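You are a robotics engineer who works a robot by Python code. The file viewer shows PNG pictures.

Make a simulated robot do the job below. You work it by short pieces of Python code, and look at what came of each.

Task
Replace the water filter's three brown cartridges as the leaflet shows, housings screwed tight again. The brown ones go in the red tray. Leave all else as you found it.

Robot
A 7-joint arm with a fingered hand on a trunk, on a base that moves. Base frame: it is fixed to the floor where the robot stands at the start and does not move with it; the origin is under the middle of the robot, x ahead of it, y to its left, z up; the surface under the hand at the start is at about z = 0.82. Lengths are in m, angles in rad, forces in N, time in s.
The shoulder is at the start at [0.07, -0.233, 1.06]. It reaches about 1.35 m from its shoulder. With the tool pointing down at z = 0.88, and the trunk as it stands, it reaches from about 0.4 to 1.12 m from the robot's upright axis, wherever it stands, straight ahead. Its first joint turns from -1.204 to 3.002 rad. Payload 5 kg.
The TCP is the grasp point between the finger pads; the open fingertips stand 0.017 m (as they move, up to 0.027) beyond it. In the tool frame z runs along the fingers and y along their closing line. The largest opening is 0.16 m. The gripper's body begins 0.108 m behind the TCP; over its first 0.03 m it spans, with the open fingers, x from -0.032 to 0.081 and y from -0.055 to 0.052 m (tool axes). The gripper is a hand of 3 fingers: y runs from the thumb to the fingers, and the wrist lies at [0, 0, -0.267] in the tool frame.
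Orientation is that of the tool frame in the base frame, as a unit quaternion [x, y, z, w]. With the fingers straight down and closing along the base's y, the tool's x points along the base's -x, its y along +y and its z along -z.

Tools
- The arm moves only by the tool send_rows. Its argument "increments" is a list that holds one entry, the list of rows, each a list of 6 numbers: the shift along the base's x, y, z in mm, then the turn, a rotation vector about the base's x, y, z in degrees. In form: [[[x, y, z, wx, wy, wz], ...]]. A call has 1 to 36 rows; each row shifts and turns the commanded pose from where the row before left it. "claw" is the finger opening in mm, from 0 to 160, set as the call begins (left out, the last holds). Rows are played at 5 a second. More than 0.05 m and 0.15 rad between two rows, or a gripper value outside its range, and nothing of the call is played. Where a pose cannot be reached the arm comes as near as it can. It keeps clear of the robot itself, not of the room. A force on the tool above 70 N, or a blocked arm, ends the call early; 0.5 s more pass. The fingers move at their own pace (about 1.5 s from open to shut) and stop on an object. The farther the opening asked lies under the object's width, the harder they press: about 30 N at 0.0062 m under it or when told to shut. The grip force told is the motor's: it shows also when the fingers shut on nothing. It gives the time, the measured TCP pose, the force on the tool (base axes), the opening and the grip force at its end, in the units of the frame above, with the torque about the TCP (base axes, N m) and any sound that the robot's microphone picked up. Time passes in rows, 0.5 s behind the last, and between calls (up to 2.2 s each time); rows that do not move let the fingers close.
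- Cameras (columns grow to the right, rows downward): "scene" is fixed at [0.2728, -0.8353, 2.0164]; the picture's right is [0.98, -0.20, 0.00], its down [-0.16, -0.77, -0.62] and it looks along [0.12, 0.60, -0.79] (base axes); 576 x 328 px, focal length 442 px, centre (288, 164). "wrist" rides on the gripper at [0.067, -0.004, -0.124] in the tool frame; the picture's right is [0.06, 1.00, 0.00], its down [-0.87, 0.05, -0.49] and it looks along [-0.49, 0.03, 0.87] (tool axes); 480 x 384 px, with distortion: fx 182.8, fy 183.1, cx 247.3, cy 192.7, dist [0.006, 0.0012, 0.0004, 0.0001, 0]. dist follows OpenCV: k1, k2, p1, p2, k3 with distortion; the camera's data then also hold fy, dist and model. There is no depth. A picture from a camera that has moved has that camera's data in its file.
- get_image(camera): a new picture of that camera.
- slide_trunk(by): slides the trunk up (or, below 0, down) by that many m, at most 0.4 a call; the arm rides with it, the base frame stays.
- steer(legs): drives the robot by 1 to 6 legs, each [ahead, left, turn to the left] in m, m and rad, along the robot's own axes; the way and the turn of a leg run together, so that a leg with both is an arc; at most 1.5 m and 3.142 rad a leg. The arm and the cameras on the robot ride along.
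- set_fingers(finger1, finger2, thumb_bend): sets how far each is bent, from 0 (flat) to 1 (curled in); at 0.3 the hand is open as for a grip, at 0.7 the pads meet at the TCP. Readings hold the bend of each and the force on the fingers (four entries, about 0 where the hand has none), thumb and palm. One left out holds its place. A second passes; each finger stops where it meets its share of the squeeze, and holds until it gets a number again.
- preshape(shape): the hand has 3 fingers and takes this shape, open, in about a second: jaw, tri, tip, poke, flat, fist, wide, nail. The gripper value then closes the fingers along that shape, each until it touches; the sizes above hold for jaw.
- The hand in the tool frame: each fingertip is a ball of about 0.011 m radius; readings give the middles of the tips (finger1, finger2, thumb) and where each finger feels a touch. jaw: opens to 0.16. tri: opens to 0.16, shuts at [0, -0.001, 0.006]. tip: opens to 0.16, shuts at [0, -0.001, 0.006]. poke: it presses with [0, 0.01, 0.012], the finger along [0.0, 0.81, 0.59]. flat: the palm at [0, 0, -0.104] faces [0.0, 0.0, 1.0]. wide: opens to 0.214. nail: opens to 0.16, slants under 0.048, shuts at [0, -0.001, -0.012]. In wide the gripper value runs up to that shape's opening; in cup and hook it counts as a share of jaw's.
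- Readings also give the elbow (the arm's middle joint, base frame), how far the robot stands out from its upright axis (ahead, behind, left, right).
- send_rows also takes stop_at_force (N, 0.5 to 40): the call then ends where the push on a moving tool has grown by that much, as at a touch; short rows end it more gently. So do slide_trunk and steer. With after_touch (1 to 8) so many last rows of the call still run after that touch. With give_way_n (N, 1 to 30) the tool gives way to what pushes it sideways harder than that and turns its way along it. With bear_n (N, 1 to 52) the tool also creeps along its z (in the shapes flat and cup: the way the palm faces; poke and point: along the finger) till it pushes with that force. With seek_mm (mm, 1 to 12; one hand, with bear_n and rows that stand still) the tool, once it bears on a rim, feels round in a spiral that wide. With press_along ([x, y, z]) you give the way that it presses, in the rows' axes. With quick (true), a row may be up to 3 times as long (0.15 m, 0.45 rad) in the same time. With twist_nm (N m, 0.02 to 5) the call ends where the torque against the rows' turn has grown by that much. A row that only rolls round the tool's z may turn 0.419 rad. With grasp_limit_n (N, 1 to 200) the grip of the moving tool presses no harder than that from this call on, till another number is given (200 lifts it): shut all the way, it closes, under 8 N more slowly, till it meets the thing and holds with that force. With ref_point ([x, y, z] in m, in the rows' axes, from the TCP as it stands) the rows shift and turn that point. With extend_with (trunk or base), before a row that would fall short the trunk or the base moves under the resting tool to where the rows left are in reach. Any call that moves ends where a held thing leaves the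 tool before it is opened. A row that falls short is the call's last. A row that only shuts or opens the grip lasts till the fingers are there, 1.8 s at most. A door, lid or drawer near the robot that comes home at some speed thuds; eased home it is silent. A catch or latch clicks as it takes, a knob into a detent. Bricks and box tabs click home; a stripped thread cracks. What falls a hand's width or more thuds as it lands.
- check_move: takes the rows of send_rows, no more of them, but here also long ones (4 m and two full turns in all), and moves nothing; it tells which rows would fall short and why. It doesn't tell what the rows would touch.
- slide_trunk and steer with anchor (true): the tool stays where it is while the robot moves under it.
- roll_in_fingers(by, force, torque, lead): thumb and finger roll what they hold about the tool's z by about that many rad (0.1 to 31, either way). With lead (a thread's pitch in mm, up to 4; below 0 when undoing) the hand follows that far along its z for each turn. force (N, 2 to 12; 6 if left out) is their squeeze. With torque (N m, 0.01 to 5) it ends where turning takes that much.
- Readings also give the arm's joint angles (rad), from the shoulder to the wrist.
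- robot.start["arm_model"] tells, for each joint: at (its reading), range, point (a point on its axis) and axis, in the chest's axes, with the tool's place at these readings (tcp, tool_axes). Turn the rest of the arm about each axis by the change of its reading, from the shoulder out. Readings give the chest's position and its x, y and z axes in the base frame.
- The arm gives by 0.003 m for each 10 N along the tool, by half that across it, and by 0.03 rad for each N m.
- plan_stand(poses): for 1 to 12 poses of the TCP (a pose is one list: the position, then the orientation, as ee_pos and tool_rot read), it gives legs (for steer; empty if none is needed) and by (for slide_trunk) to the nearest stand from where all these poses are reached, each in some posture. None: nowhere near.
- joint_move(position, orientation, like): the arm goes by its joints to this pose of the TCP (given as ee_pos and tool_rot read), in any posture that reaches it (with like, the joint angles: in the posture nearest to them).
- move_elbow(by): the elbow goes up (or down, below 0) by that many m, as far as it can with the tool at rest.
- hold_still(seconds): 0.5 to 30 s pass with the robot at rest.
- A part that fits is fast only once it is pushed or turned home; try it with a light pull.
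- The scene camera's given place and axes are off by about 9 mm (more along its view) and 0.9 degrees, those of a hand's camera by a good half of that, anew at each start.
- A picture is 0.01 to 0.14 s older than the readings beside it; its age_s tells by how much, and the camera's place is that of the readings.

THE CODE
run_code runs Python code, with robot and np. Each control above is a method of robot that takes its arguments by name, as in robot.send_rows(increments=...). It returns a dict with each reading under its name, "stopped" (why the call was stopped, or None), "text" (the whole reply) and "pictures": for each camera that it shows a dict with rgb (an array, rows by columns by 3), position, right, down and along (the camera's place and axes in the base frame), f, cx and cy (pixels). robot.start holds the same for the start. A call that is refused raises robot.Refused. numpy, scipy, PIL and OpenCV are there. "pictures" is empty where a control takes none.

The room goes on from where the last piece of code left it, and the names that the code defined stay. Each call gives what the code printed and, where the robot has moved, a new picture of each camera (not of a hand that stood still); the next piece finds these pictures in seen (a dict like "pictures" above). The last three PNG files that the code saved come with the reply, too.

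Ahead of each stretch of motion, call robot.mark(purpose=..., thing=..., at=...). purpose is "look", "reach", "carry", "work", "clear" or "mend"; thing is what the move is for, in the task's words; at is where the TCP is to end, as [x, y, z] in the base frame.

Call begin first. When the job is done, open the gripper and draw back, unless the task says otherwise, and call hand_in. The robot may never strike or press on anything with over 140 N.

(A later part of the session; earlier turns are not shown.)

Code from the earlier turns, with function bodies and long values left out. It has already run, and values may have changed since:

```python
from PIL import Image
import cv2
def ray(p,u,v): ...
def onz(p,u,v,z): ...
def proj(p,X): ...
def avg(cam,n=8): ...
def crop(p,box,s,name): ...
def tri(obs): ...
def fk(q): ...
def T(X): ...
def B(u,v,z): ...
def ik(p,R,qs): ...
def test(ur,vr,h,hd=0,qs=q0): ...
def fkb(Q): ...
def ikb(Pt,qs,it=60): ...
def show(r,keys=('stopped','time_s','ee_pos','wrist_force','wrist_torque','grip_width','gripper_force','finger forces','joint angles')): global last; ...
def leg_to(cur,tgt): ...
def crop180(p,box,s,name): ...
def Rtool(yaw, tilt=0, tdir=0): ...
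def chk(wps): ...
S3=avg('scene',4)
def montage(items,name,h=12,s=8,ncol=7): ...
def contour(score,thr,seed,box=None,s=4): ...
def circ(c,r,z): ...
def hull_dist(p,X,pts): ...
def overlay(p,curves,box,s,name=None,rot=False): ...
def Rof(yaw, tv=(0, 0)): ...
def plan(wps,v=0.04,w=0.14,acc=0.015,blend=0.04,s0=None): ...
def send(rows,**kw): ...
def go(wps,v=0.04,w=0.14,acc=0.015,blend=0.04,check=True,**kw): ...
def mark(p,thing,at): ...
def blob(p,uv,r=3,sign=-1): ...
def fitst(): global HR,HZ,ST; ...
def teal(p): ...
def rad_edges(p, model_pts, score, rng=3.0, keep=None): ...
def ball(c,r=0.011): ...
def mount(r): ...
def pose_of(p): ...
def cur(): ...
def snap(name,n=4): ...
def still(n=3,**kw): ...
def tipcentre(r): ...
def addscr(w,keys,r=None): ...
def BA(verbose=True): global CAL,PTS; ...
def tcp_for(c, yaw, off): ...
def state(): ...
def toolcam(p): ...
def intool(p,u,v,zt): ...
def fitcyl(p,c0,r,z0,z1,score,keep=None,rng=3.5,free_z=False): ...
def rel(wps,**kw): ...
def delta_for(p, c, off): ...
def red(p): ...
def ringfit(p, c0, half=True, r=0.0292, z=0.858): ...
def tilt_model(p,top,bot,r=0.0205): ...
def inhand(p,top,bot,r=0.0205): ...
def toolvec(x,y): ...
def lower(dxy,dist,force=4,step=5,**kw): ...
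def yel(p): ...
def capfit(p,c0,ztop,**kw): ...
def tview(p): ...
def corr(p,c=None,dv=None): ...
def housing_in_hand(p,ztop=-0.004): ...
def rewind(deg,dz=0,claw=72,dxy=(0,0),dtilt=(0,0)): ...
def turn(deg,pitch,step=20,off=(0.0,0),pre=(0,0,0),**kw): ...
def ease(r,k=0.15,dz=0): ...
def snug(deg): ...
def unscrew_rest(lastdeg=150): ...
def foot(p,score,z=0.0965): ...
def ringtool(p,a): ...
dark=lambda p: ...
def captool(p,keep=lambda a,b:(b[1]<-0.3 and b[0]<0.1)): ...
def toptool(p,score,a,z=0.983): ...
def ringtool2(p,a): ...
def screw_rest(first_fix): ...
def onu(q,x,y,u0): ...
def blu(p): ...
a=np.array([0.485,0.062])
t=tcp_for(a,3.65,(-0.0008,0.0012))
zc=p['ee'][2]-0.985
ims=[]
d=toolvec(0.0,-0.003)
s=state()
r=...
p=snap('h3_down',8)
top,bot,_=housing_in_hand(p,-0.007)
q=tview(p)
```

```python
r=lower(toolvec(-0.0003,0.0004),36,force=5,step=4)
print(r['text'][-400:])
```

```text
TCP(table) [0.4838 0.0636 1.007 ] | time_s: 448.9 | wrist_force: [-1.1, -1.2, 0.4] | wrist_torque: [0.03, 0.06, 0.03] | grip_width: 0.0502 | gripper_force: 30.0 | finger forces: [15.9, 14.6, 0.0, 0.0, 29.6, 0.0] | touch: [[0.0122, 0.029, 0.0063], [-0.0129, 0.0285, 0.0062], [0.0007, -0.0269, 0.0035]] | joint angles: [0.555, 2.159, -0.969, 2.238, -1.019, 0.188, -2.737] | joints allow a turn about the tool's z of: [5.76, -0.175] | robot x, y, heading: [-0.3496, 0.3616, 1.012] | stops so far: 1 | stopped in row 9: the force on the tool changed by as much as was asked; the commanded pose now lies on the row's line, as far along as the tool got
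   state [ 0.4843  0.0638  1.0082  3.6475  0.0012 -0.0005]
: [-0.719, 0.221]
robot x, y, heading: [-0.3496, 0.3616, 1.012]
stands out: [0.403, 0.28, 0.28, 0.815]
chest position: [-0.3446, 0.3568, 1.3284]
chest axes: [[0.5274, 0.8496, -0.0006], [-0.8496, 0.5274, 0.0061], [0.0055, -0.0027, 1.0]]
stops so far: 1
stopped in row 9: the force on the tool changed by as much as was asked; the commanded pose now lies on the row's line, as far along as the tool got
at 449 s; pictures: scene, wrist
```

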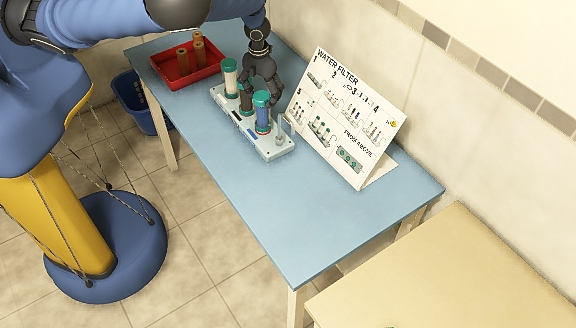

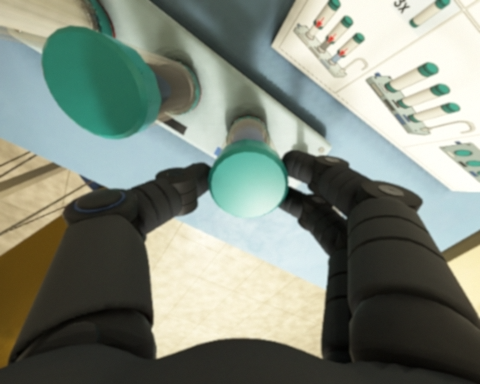

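```python
s=state();mark('work','screw the third housing on',(s[0],s[1],1.0))
r=turn(-319,3.0,step=18,off=(-0.0008,0.0005),pre=ease(r,dz=-1.2),twist_nm=0.45)
p=snap('h3_t1',6);print(housing_in_hand(p,-0.007))
```

```text
TCP(table) [0.483  0.0612 1.0045] | time_s: 453.0 | wrist_force: [4.9, -5.2, 1.4] | wrist_torque: [-0.07, -0.03, 0.05] | grip_width: 0.0502 | gripper_force: 30.6 | finger forces: [16.6, 16.4, 0.0, 0.0, 27.2, 0.0] | touch: [[0.0122, 0.0289, 0.0065], [-0.0132, 0.0279, 0.0064], [0.001, -0.0276, 0.0031]] | joint angles: [0.852, 2.059, -1.075, 2.229, -1.255, 0.141, 2.812] | joints allow a turn about the tool's z of: [0.175, -5.76] | robot x, y, heading: [-0.3496, 0.3616, 1.012] | stops so far: 1
   state [ 0.4834  0.0623  1.0052 -1.9268  0.0006 -0.0048]
(array([-0.0003,  0.001 , -0.0069]), array([0.0015, 0.0013, 0.126 ]), (1.01, 0.21, 16))
at 453 s; pictures: scene, wrist
```

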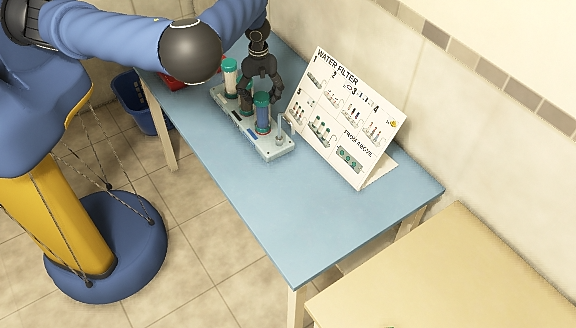

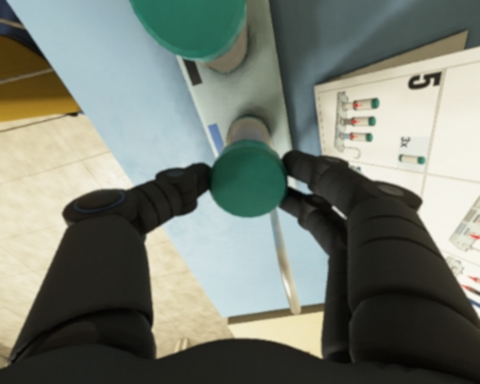

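```python
f=T(np.array([4.9,-5.2,0]));print(f)
r=screw_rest(dict(dxy=(f[0]*0.00015,f[1]*0.00015),dtilt=(0,0.001)))
```

```text
[ 2.4476 -6.7126  0.    ]
TCP(table) [0.4822 0.0625 1.0066] | time_s: 457.0 | wrist_force: [-0.3, -0.3, 0.4] | wrist_torque: [0.01, 0.01, 0.03] | grip_width: 0.0708 | gripper_force: 0.1 | finger forces: [0.0, 0.0, 0.0, 0.0, 0.0, 0.0] | joint angles: [0.553, 2.157, -0.97, 2.238, -1.016, 0.187, -2.74] | joints allow a turn about the tool's z of: [5.76, -0.175] | robot x, y, heading: [-0.3496, 0.3616, 1.012] | stops so far: 1
   state [ 0.483   0.063   1.0056  3.6513  0.0023 -0.0025]
TCP(table) [0.4836 0.0632 1.0043] | time_s: 458.6 | wrist_force: [1.9, 1.8, 0.1] | mean force: [0.27, 0.07, 0.17] | wrist_torque: [0.0, -0.1, -0.01] | grip_width: 0.0496 | gripper_force: 29.8 | finger forces: [14.4, 13.8, 0.0, 0.0, 27.7, 0.1] | touch: [[0.0123, 0.0284, 0.0065], [-0.0117, 0.0287, 0.0061], [-0.0014, -0.0269, 0.0043]] | joint angles: [0.553, 2.157, -0.97, 2.239, -1.018, 0.183, -2.733] | joints allow a turn about the tool's z of: [5.76, -0.175] | robot x, y, heading: [-0.3496, 0.3616, 1.012] | stops so far: 1
   state [ 0.484   0.0632  1.0045  3.6452  0.002  -0.0024]
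TCP(table) [0.4836 0.0621 1.0027] | time_s: 462.4 | wrist_force: [2.7, -3.0, 0.9] | wrist_torque: [-0.02, -0.06, 0.01] | grip_width: 0.0481 | gripper_force: 30.2 | finger forces: [14.3, 15.6, 0.0, 0.0, 26.2, 0.1] | touch: [[0.0123, 0.0273, 0.006], [-0.0118, 0.0294, 0.0071], [-0.0012, -0.0276, 0.0046]] | joint angles: [0.848, 2.059, -1.079, 2.229, -1.25, 0.14, 2.827] | joints allow a turn about the tool's z of: [0.175, -5.76] | robot x, y, heading: [-0.3496, 0.3616, 1.012] | stops so far: 1
   state [ 0.4835  0.0625  1.0033 -1.9422  0.0003 -0.0051]
TCP(table) [0.4835 0.064  1.0032] | time_s: 467.3 | wrist_force: [-0.3, -0.4, -0.7] | wrist_torque: [0.03, -0.01, -0.01] | grip_width: 0.0714 | gripper_force: 0.0 | finger forces: [0.1, 0.0, 0.1, 0.0, 0.0, 0.0] | joint angles: [0.553, 2.152, -0.972, 2.236, -1.019, 0.182, -2.742] | joints allow a turn about the tool's z of: [5.76, -0.175] | robot x, y, heading: [-0.3496, 0.3616, 1.012] | stops so far: 1
   state [ 0.4837  0.0642  1.0033  3.6533 -0.001  -0.0031]
TCP(table) [0.4831 0.0641 1.0027] | time_s: 468.6 | wrist_force: [1.6, -0.6, 0.3] | mean force: [0.6, -0.55, 0.09] | wrist_torque: [-0.07, 0.01, -0.01] | grip_width: 0.0495 | gripper_force: 29.9 | finger forces: [13.8, 14.0, 0.0, 0.1, 26.6, 0.0] | touch: [[0.0112, 0.0287, 0.0057], [-0.0113, 0.0289, 0.0066], [0.0001, -0.026, 0.0041]] | joint angles: [0.553, 2.152, -0.972, 2.239, -1.021, 0.178, -2.735] | joints allow a turn about the tool's z of: [5.76, -0.175] | robot x, y, heading: [-0.3496, 0.3616, 1.012] | stops so far: 1
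   state [ 0.4832  0.0638  1.0027  3.649  -0.0017 -0.0048]
TCP(table) [0.4835 0.0625 1.    ] | time_s: 472.5 | wrist_force: [1.2, -3.1, 0.7] | wrist_torque: [-0.02, -0.05, 0.01] | grip_width: 0.0489 | gripper_force: 30.4 | finger forces: [14.4, 15.5, 0.0, 0.0, 26.3, 0.0] | touch: [[0.0108, 0.0294, 0.0059], [-0.0118, 0.0281, 0.0065], [-0.0001, -0.0257, 0.0039]] | joint angles: [0.857, 2.059, -1.091, 2.229, -1.244, 0.136, 2.817] | joints allow a turn about the tool's z of: [0.175, -5.76] | robot x, y, heading: [-0.3496, 0.3616, 1.012] | stops so far: 1
   state [ 0.4834  0.0625  1.0004 -1.9376  0.0025 -0.0006]
TCP(table) [0.4838 0.064  1.0007] | time_s: 477.0 | wrist_force: [-1.2, 0.5, -0.3] | wrist_torque: [0.02, -0.02, -0.01] | grip_width: 0.0718 | gripper_force: 0.0 | finger forces: [0.0, 0.0, 0.0, 0.0, 0.1, 0.0] | joint angles: [0.686, 2.103, -1.019, 2.231, -1.126, 0.159, -0.489] | joints allow a turn about the tool's z of: [3.491, -2.443] | robot x, y, heading: [-0.3496, 0.3616, 1.012] | stops so far: 1
   state [ 0.4837  0.064   1.0009  1.3851 -0.0016 -0.0034]
TCP(table) [0.4847 0.0628 1.0006] | time_s: 478.1 | wrist_force: [4.6, -0.5, 0.1] | mean force: [2.39, 0.12, 0.04] | wrist_torque: [0.02, 0.0, -0.01] | grip_width: 0.0513 | gripper_force: 30.0 | finger forces: [12.4, 10.8, 0.1, 0.1, 26.9, 0.0] | touch: [[0.0118, 0.0256, 0.0064], [-0.0109, 0.0273, 0.0053], [-0.001, -0.0292, 0.0042]] | joint angles: [0.686, 2.103, -1.019, 2.231, -1.126, 0.157, -0.485] | joints allow a turn about the tool's z of: [3.491, -2.443] | robot x, y, heading: [-0.3495, 0.3616, 1.012] | stops so far: 1
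   state [ 0.4848  0.0626  1.0003  1.3814  0.0007 -0.0037]
TCP(table) [0.4834 0.0609 0.999 ] | time_s: 481.8 | wrist_force: [1.6, -4.0, -0.2] | wrist_torque: [0.0, -0.07, 0.04] | grip_width: 0.0503 | gripper_force: 29.9 | finger forces: [14.1, 13.3, 0.0, 0.0, 27.2, 0.0] | touch: [[0.0128, 0.0262, 0.0064], [-0.0108, 0.0274, 0.0059], [-0.0013, -0.0287, 0.004]] | joint angles: [0.815, 2.072, -1.073, 2.224, -1.211, 0.143, 2.042] | joints allow a turn about the tool's z of: [0.873, -5.061] | robot x, y, heading: [-0.3496, 0.3616, 1.012] | stops so far: 1 | stopped in row 16: the torque grew by the amount asked; the commanded pose is now the measured one
   state [ 0.4844  0.0614  0.9987 -1.1634  0.0041  0.0018]
at 482 s; pictures: scene, wrist
```

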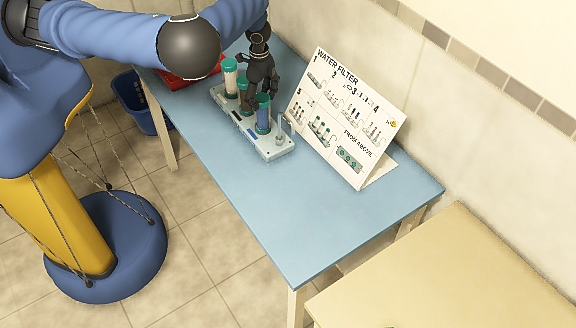

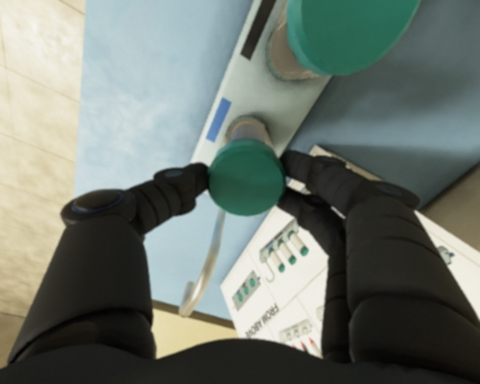

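```python
r=snug(4.5)
```

```text
TCP(table) [0.4831 0.0609 0.9989] | time_s: 482.7 | wrist_force: [2.7, -2.2, 1.0] | wrist_torque: [0.03, -0.08, 0.78] | grip_width: 0.0501 | gripper_force: 29.9 | finger forces: [17.3, 11.1, 0.0, 0.0, 25.1, 0.1] | touch: [[0.0122, 0.0264, 0.0065], [-0.0113, 0.0268, 0.0057], [-0.0014, -0.0285, 0.0036]] | joint angles: [0.819, 2.073, -1.077, 2.227, -1.21, 0.141, 2.105] | joints allow a turn about the tool's z of: [0.873, -5.061] | robot x, y, heading: [-0.3496, 0.3616, 1.012] | stops so far: 1
   state [ 0.4833  0.061   0.9992 -1.2262  0.0066  0.0037]
at 483 s; pictures: scene, wrist
```

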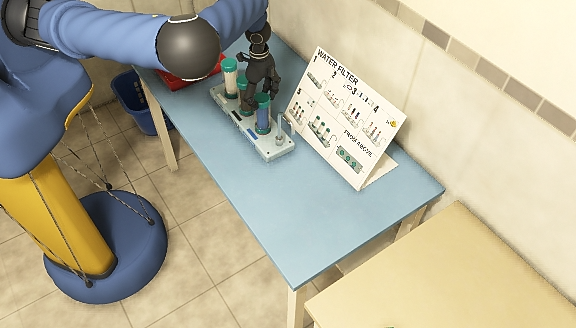

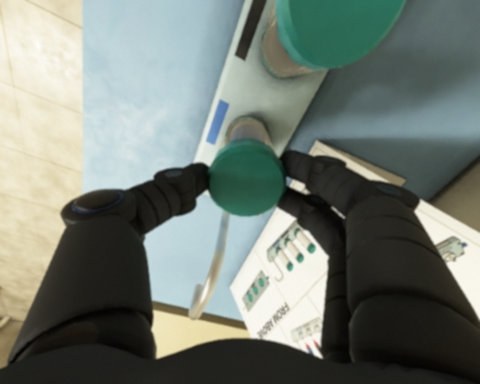

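```python
r=snug(1.8)
```

```text
TCP(table) [0.4832 0.0608 0.9988] | time_s: 483.6 | wrist_force: [-0.6, -1.3, 0.1] | wrist_torque: [0.03, 0.01, 0.86] | grip_width: 0.0501 | gripper_force: 30.6 | finger forces: [18.6, 10.2, 0.0, 0.0, 25.5, 0.0] | touch: [[0.0127, 0.0265, 0.0067], [-0.0114, 0.0272, 0.006], [-0.0011, -0.0281, 0.0047]] | joint angles: [0.819, 2.073, -1.079, 2.225, -1.208, 0.141, 2.129] | joints allow a turn about the tool's z of: [0.873, -5.236] | robot x, y, heading: [-0.3496, 0.3616, 1.012] | stops so far: 1
   state [ 0.4842  0.0612  0.9991 -1.2519  0.0062  0.0038]
at 484 s; pictures: scene, wrist
```

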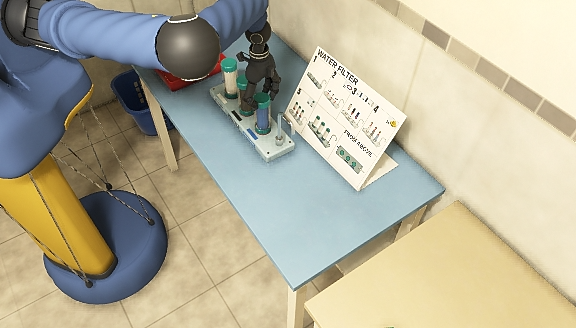

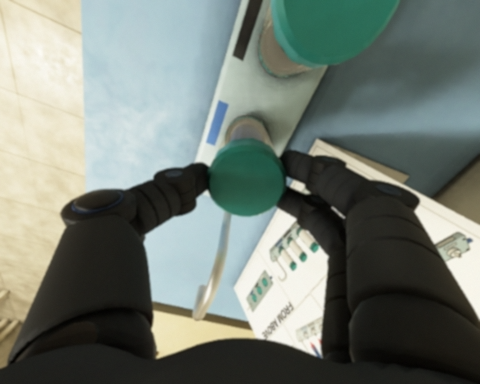

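```python
r=snug(2.1)
```

```text
TCP(table) [0.4831 0.061  0.9987] | time_s: 484.5 | wrist_force: [-0.9, -0.8, 0.2] | wrist_torque: [0.07, -0.05, 0.96] | grip_width: 0.0501 | gripper_force: 29.9 | finger forces: [18.9, 10.5, 0.1, 0.0, 26.0, 0.1] | touch: [[0.0116, 0.0265, 0.006], [-0.0113, 0.027, 0.0073], [-0.0008, -0.0272, 0.0038]] | joint angles: [0.819, 2.072, -1.079, 2.224, -1.211, 0.141, 2.164] | joints allow a turn about the tool's z of: [0.698, -5.236] | robot x, y, heading: [-0.3496, 0.3616, 1.012] | stops so far: 1
   state [ 0.4838  0.0611  0.9983 -1.288   0.0057  0.0021]
at 485 s; pictures: scene, wrist
```

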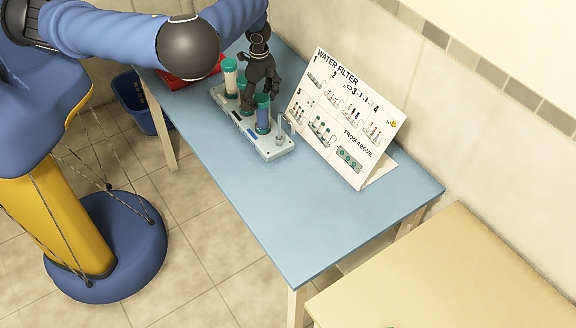

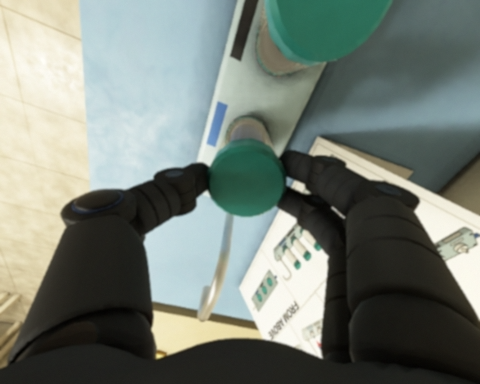

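```python
s=state();mark('clear','third housing',(0.33,0.19,1.15))
r=still(1,claw=74)
r=go([(s[0],s[1],1.09,s[3]),(0.33,0.19,1.15,-0.1)],blend=0.03)
p=snap('final',8)
S30=avg('scene',6)
Image.fromarray(cv2.resize(p['rgb'],None,fx=3,fy=3,interpolation=cv2.INTER_CUBIC)).save('w.png')
box=(130,10,350,190)
A=[cv2.resize(S['rgb'][box[1]:box[3],box[0]:box[2]],None,fx=3.8,fy=3.8,interpolation=cv2.INTER_CUBIC) for S in (S3,S30)]
Image.fromarray(np.hstack(A)).save('s.png')
```

```text
TCP(table) [0.4834 0.0604 0.9985] | time_s: 485.9 | wrist_force: [0.3, -1.1, 1.3] | mean force: [-0.94, 0.16, 0.63] | wrist_torque: [0.0, -0.02, 0.01] | grip_width: 0.0738 | gripper_force: 0.0 | finger forces: [0.0, 0.1, 0.0, 0.0, 0.0, 0.0] | joint angles: [0.819, 2.07, -1.077, 2.224, -1.213, 0.141, 2.192] | joints allow a turn about the tool's z of: [0.698, -5.236] | robot x, y, heading: [-0.3496, 0.3616, 1.012] | stops so far: 1
   state [ 0.4846  0.0604  0.9988 -1.3151  0.0054  0.0004]
NOT MOVED would fall short: row 10, 11, 12 (row 10: joint 4 at its end (1 is at the shoulder); short by 0.023 m and 0.122 rad; the last pose is in reach with the trunk moved by -0.15 m; with extend_with the robot looks for a place from which the rows are in reach)
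fingertips at the last pose, as now bent (base frame): [[0.2, 0.346, 1.144], [0.228, 0.355, 1.144], [0.243, 0.259, 1.146]]
at 486 s; pictures: scene, wrist, w.png, s.png
```

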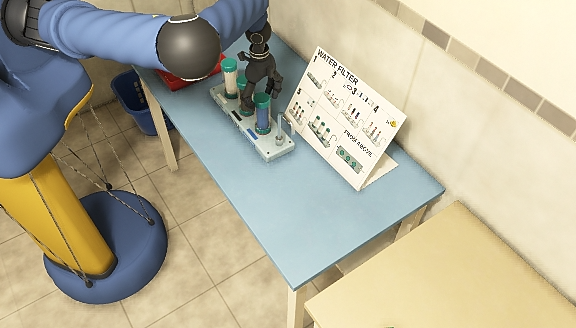

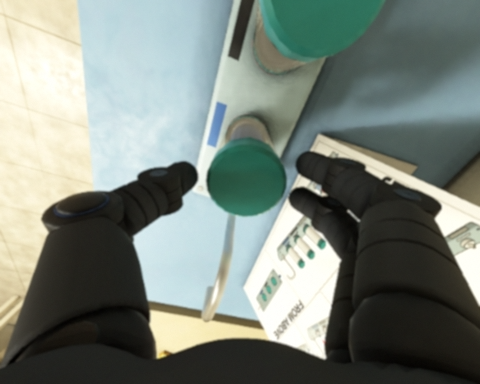

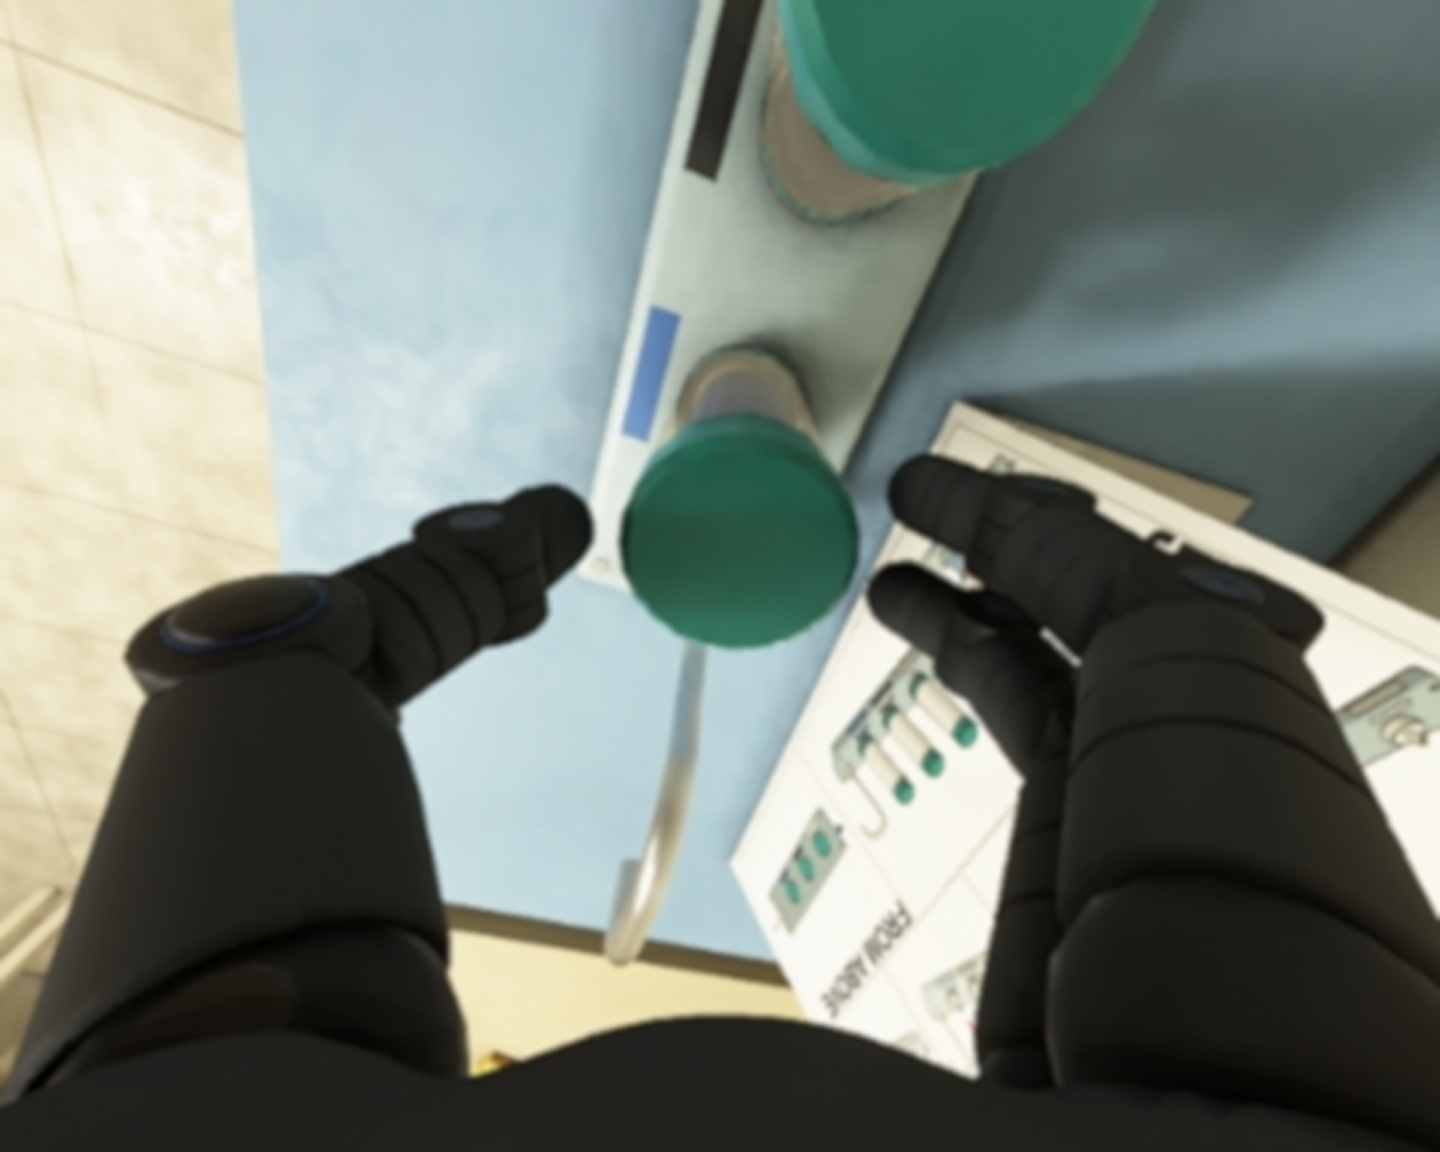

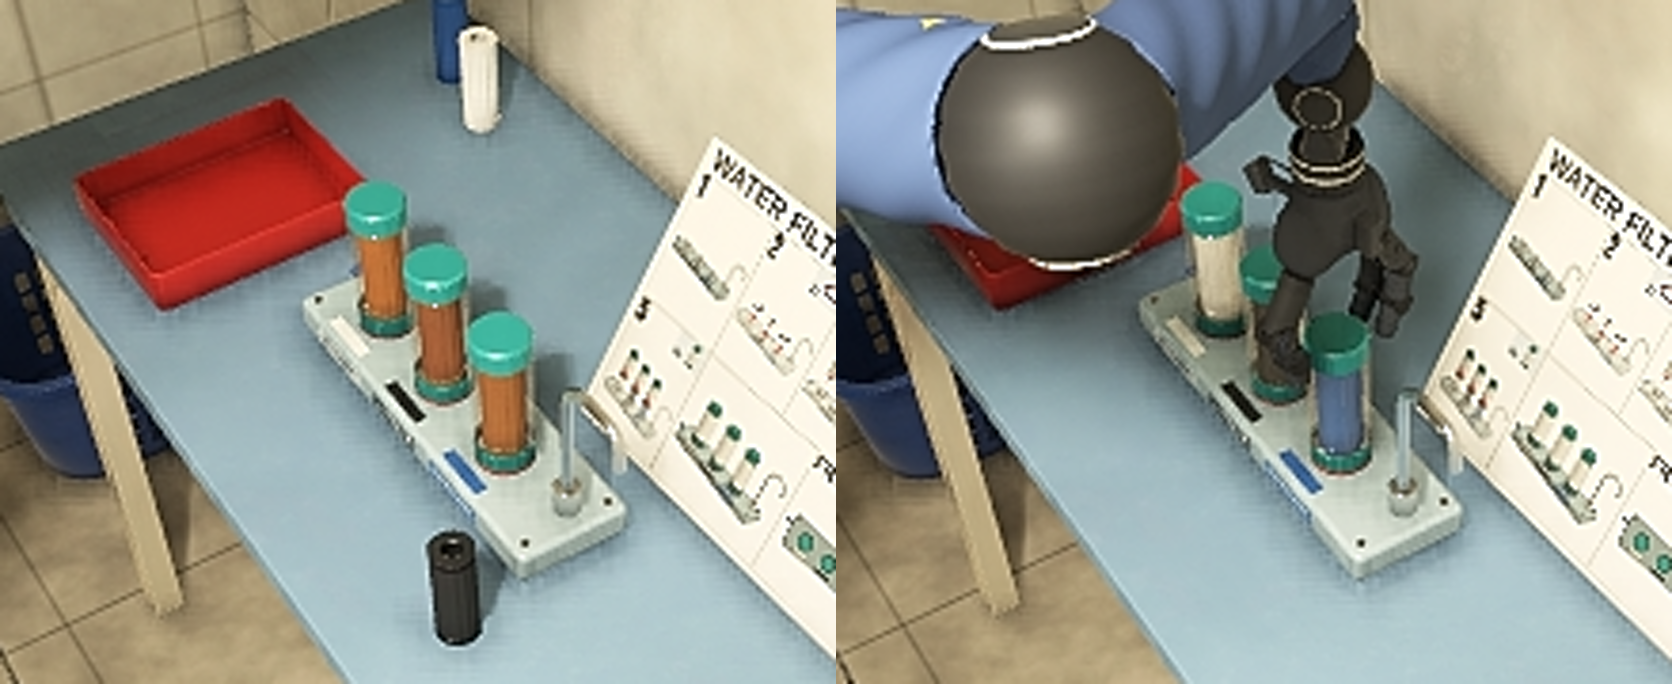

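```python
s=state()
end=None
for e_ in [(0.39,0.08,1.16,0.5),(0.42,0.08,1.16,0.5),(0.45,0.06,1.17,0.5)]:
    wps=[(s[0],s[1],1.10,s[3]),e_]
    rows=plan(wps,0.04,0.14,0.015,0.03)
    t=robot.check_move(increments=[rows[:36]])['text'];print(e_,len(rows),t[:160])
    if 'would fall short' not in t: end=e_;break
mark('clear','third housing',end)
r=go(wps,blend=0.03)
p=snap('final',8)
S30=avg('scene',6)
Image.fromarray(cv2.resize(p['rgb'],None,fx=3,fy=3,interpolation=cv2.INTER_CUBIC)).save('w.png')
A=[cv2.resize(S['rgb'][box[1]:box[3],box[0]:box[2]],None,fx=3.8,fy=3.8,interpolation=cv2.INTER_CUBIC) for S in (S3,S30)]
Image.fromarray(np.hstack(A)).save('s.png')
```

```text
(0.39, 0.08, 1.16, 0.5) 18 every row is in reach
fingertips at the last pose, as now bent (base frame): [[0.281, 0.246, 1.154], [0.299, 0.27, 1.154], [0.366, 0.198, 1.156]]
TCP(table) [0.3915 0.0807 1.1594] | time_s: 490.4 | wrist_force: [-0.6, -0.2, -0.2] | wrist_torque: [-0.02, -0.02, -0.01] | grip_width: 0.0736 | gripper_force: 0.1 | finger forces: [0.1, 0.0, 0.0, 0.1, 0.1, 0.0] | joint angles: [0.752, 2.381, -0.785, 2.414, -1.218, 0.457, 0.463] | joints allow a turn about the tool's z of: [2.443, -3.316] | robot x, y, heading: [-0.3496, 0.3616, 1.012] | stops so far: 1
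   state [0.3911 0.081  1.1601 0.4947 0.0002 0.0001]
at 490 s; pictures: scene, wrist, w.png, s.png
```

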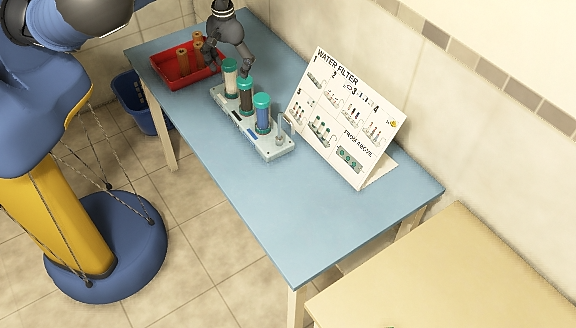

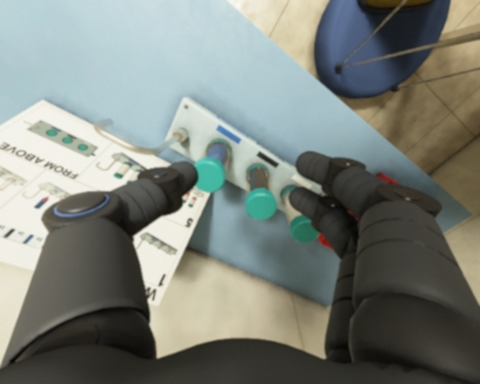

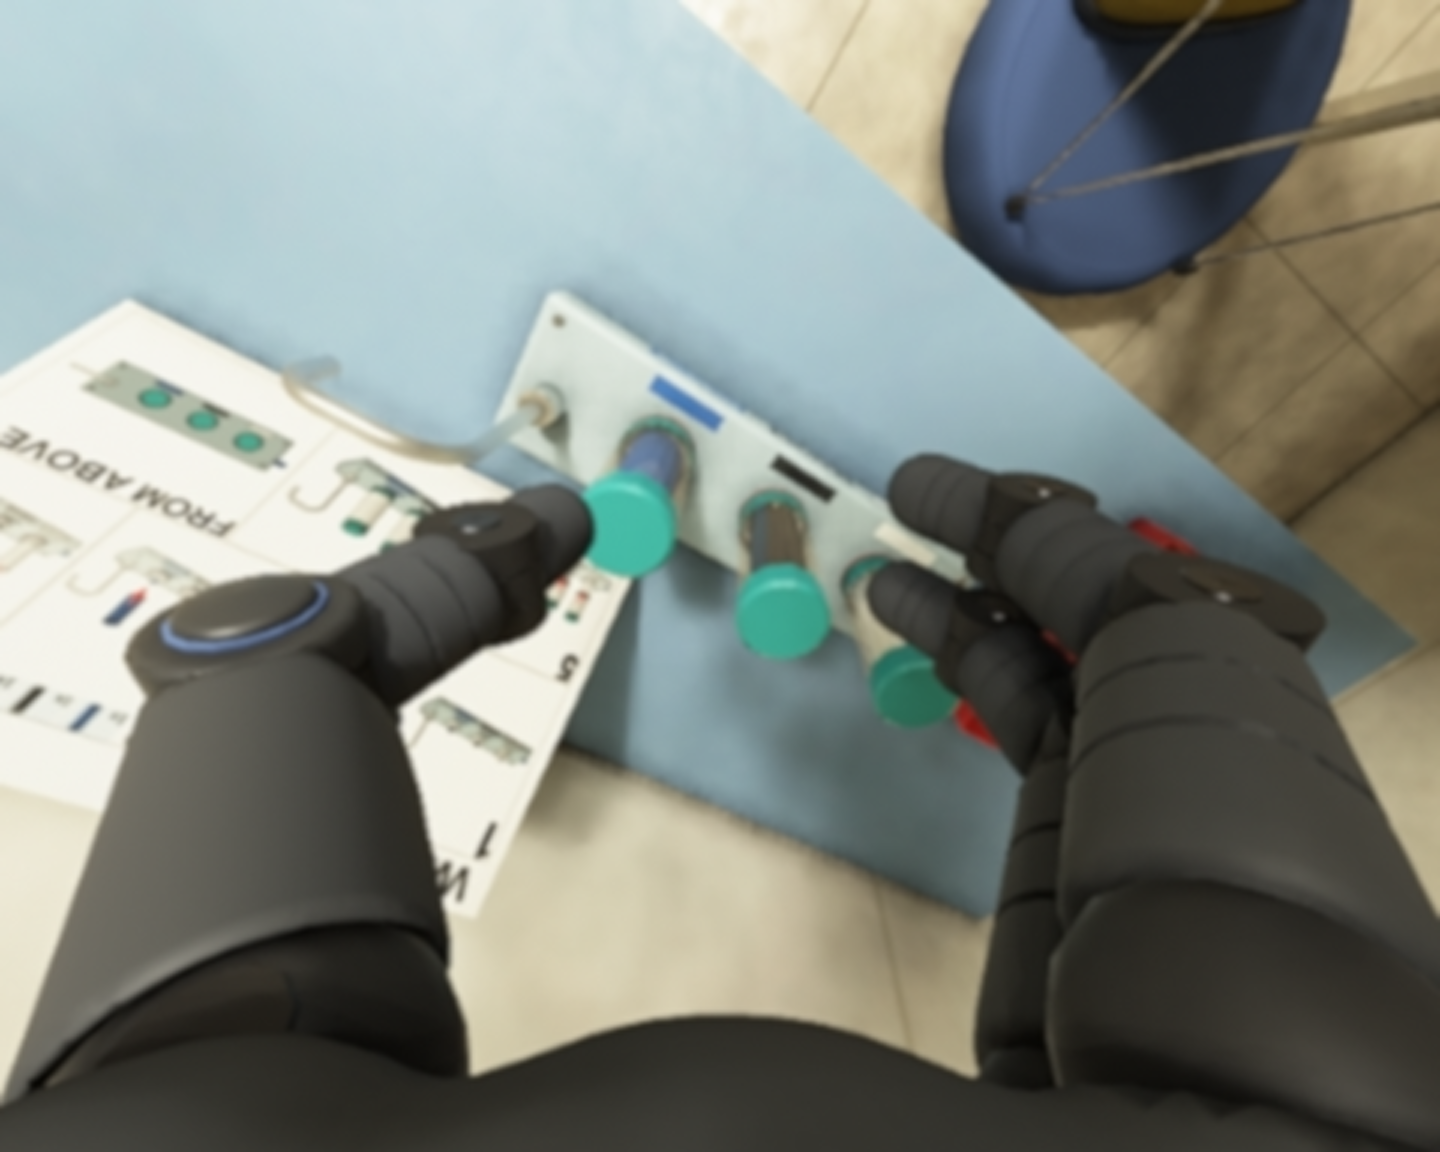

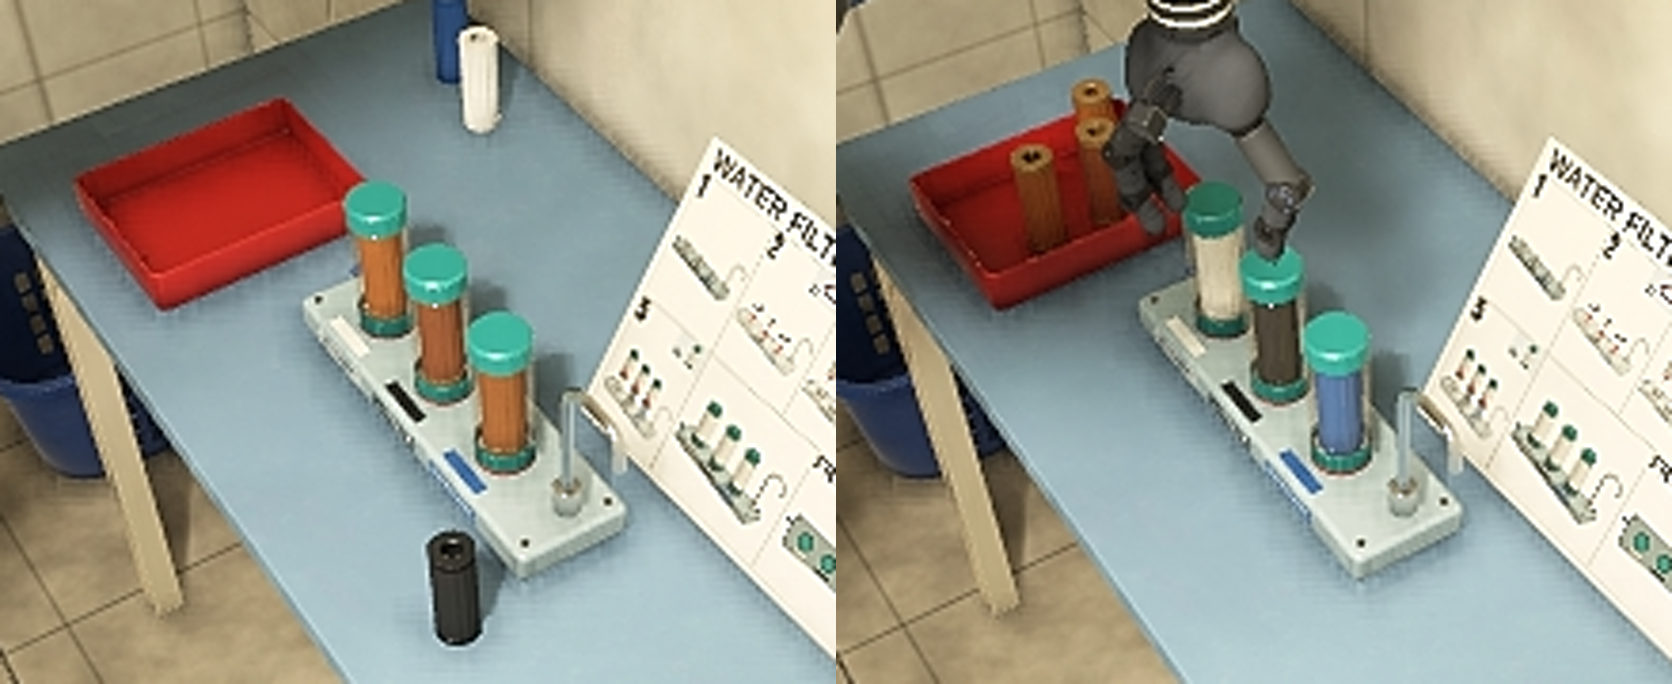

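```python
def cen(S,b):
    im=S['rgb'][b[1]:b[3],b[0]:b[2]].astype(float)
    w=np.clip((im[...,1]-im[...,0])/(im.sum(-1)+30)-0.09,0,0.06)
    ys,xs=np.mgrid[b[1]:b[3],b[0]:b[2]]
    return np.round([(w*xs).sum()/w.sum(),(w*ys).sum()/w.sum()],2)
for nm,b in dict(top1=(219,56,239,74),top2=(235,73,255,92),top3=(252,90,272,111),foot1=(223,91,238,100),foot2=(238,108,256,118),foot3=(254,126,272,136)).items():
    print(nm,cen(S3,b),cen(S30,b))
bx=(205,50,300,165)
A=[cv2.resize(S['rgb'][bx[1]:bx[3],bx[0]:bx[2]],None,fx=8,fy=8,interpolation=cv2.INTER_CUBIC) for S in (S3,S30)]
Image.fromarray(np.hstack(A)).save('s.png')
```

```text
top1 [228.93  64.48] [228.98  64.67]
top2 [244.32  81.16] [244.42  82.49]
top3 [260.94  99.34] [261.07  99.91]
foot1 [230.89  95.45] [230.79  95.54]
foot2 [245.97 112.39] [246.15 112.16]
foot3 [262.81 130.56] [262.87 130.33]
at 490 s; pictures: s.png
```

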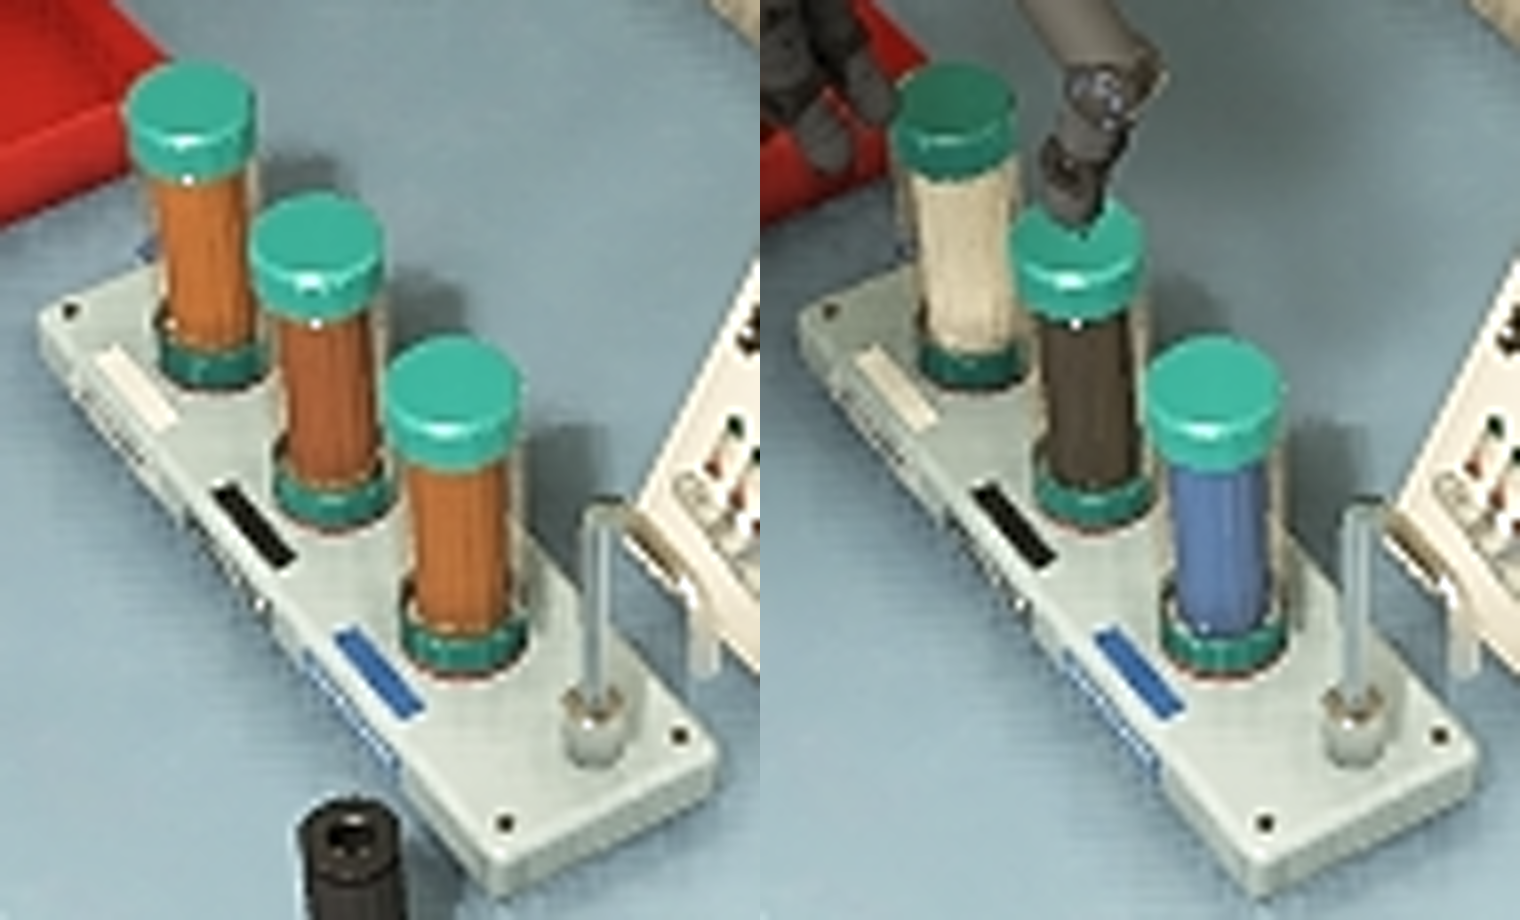

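Request:
hand_in()

```text
Handed in.
```

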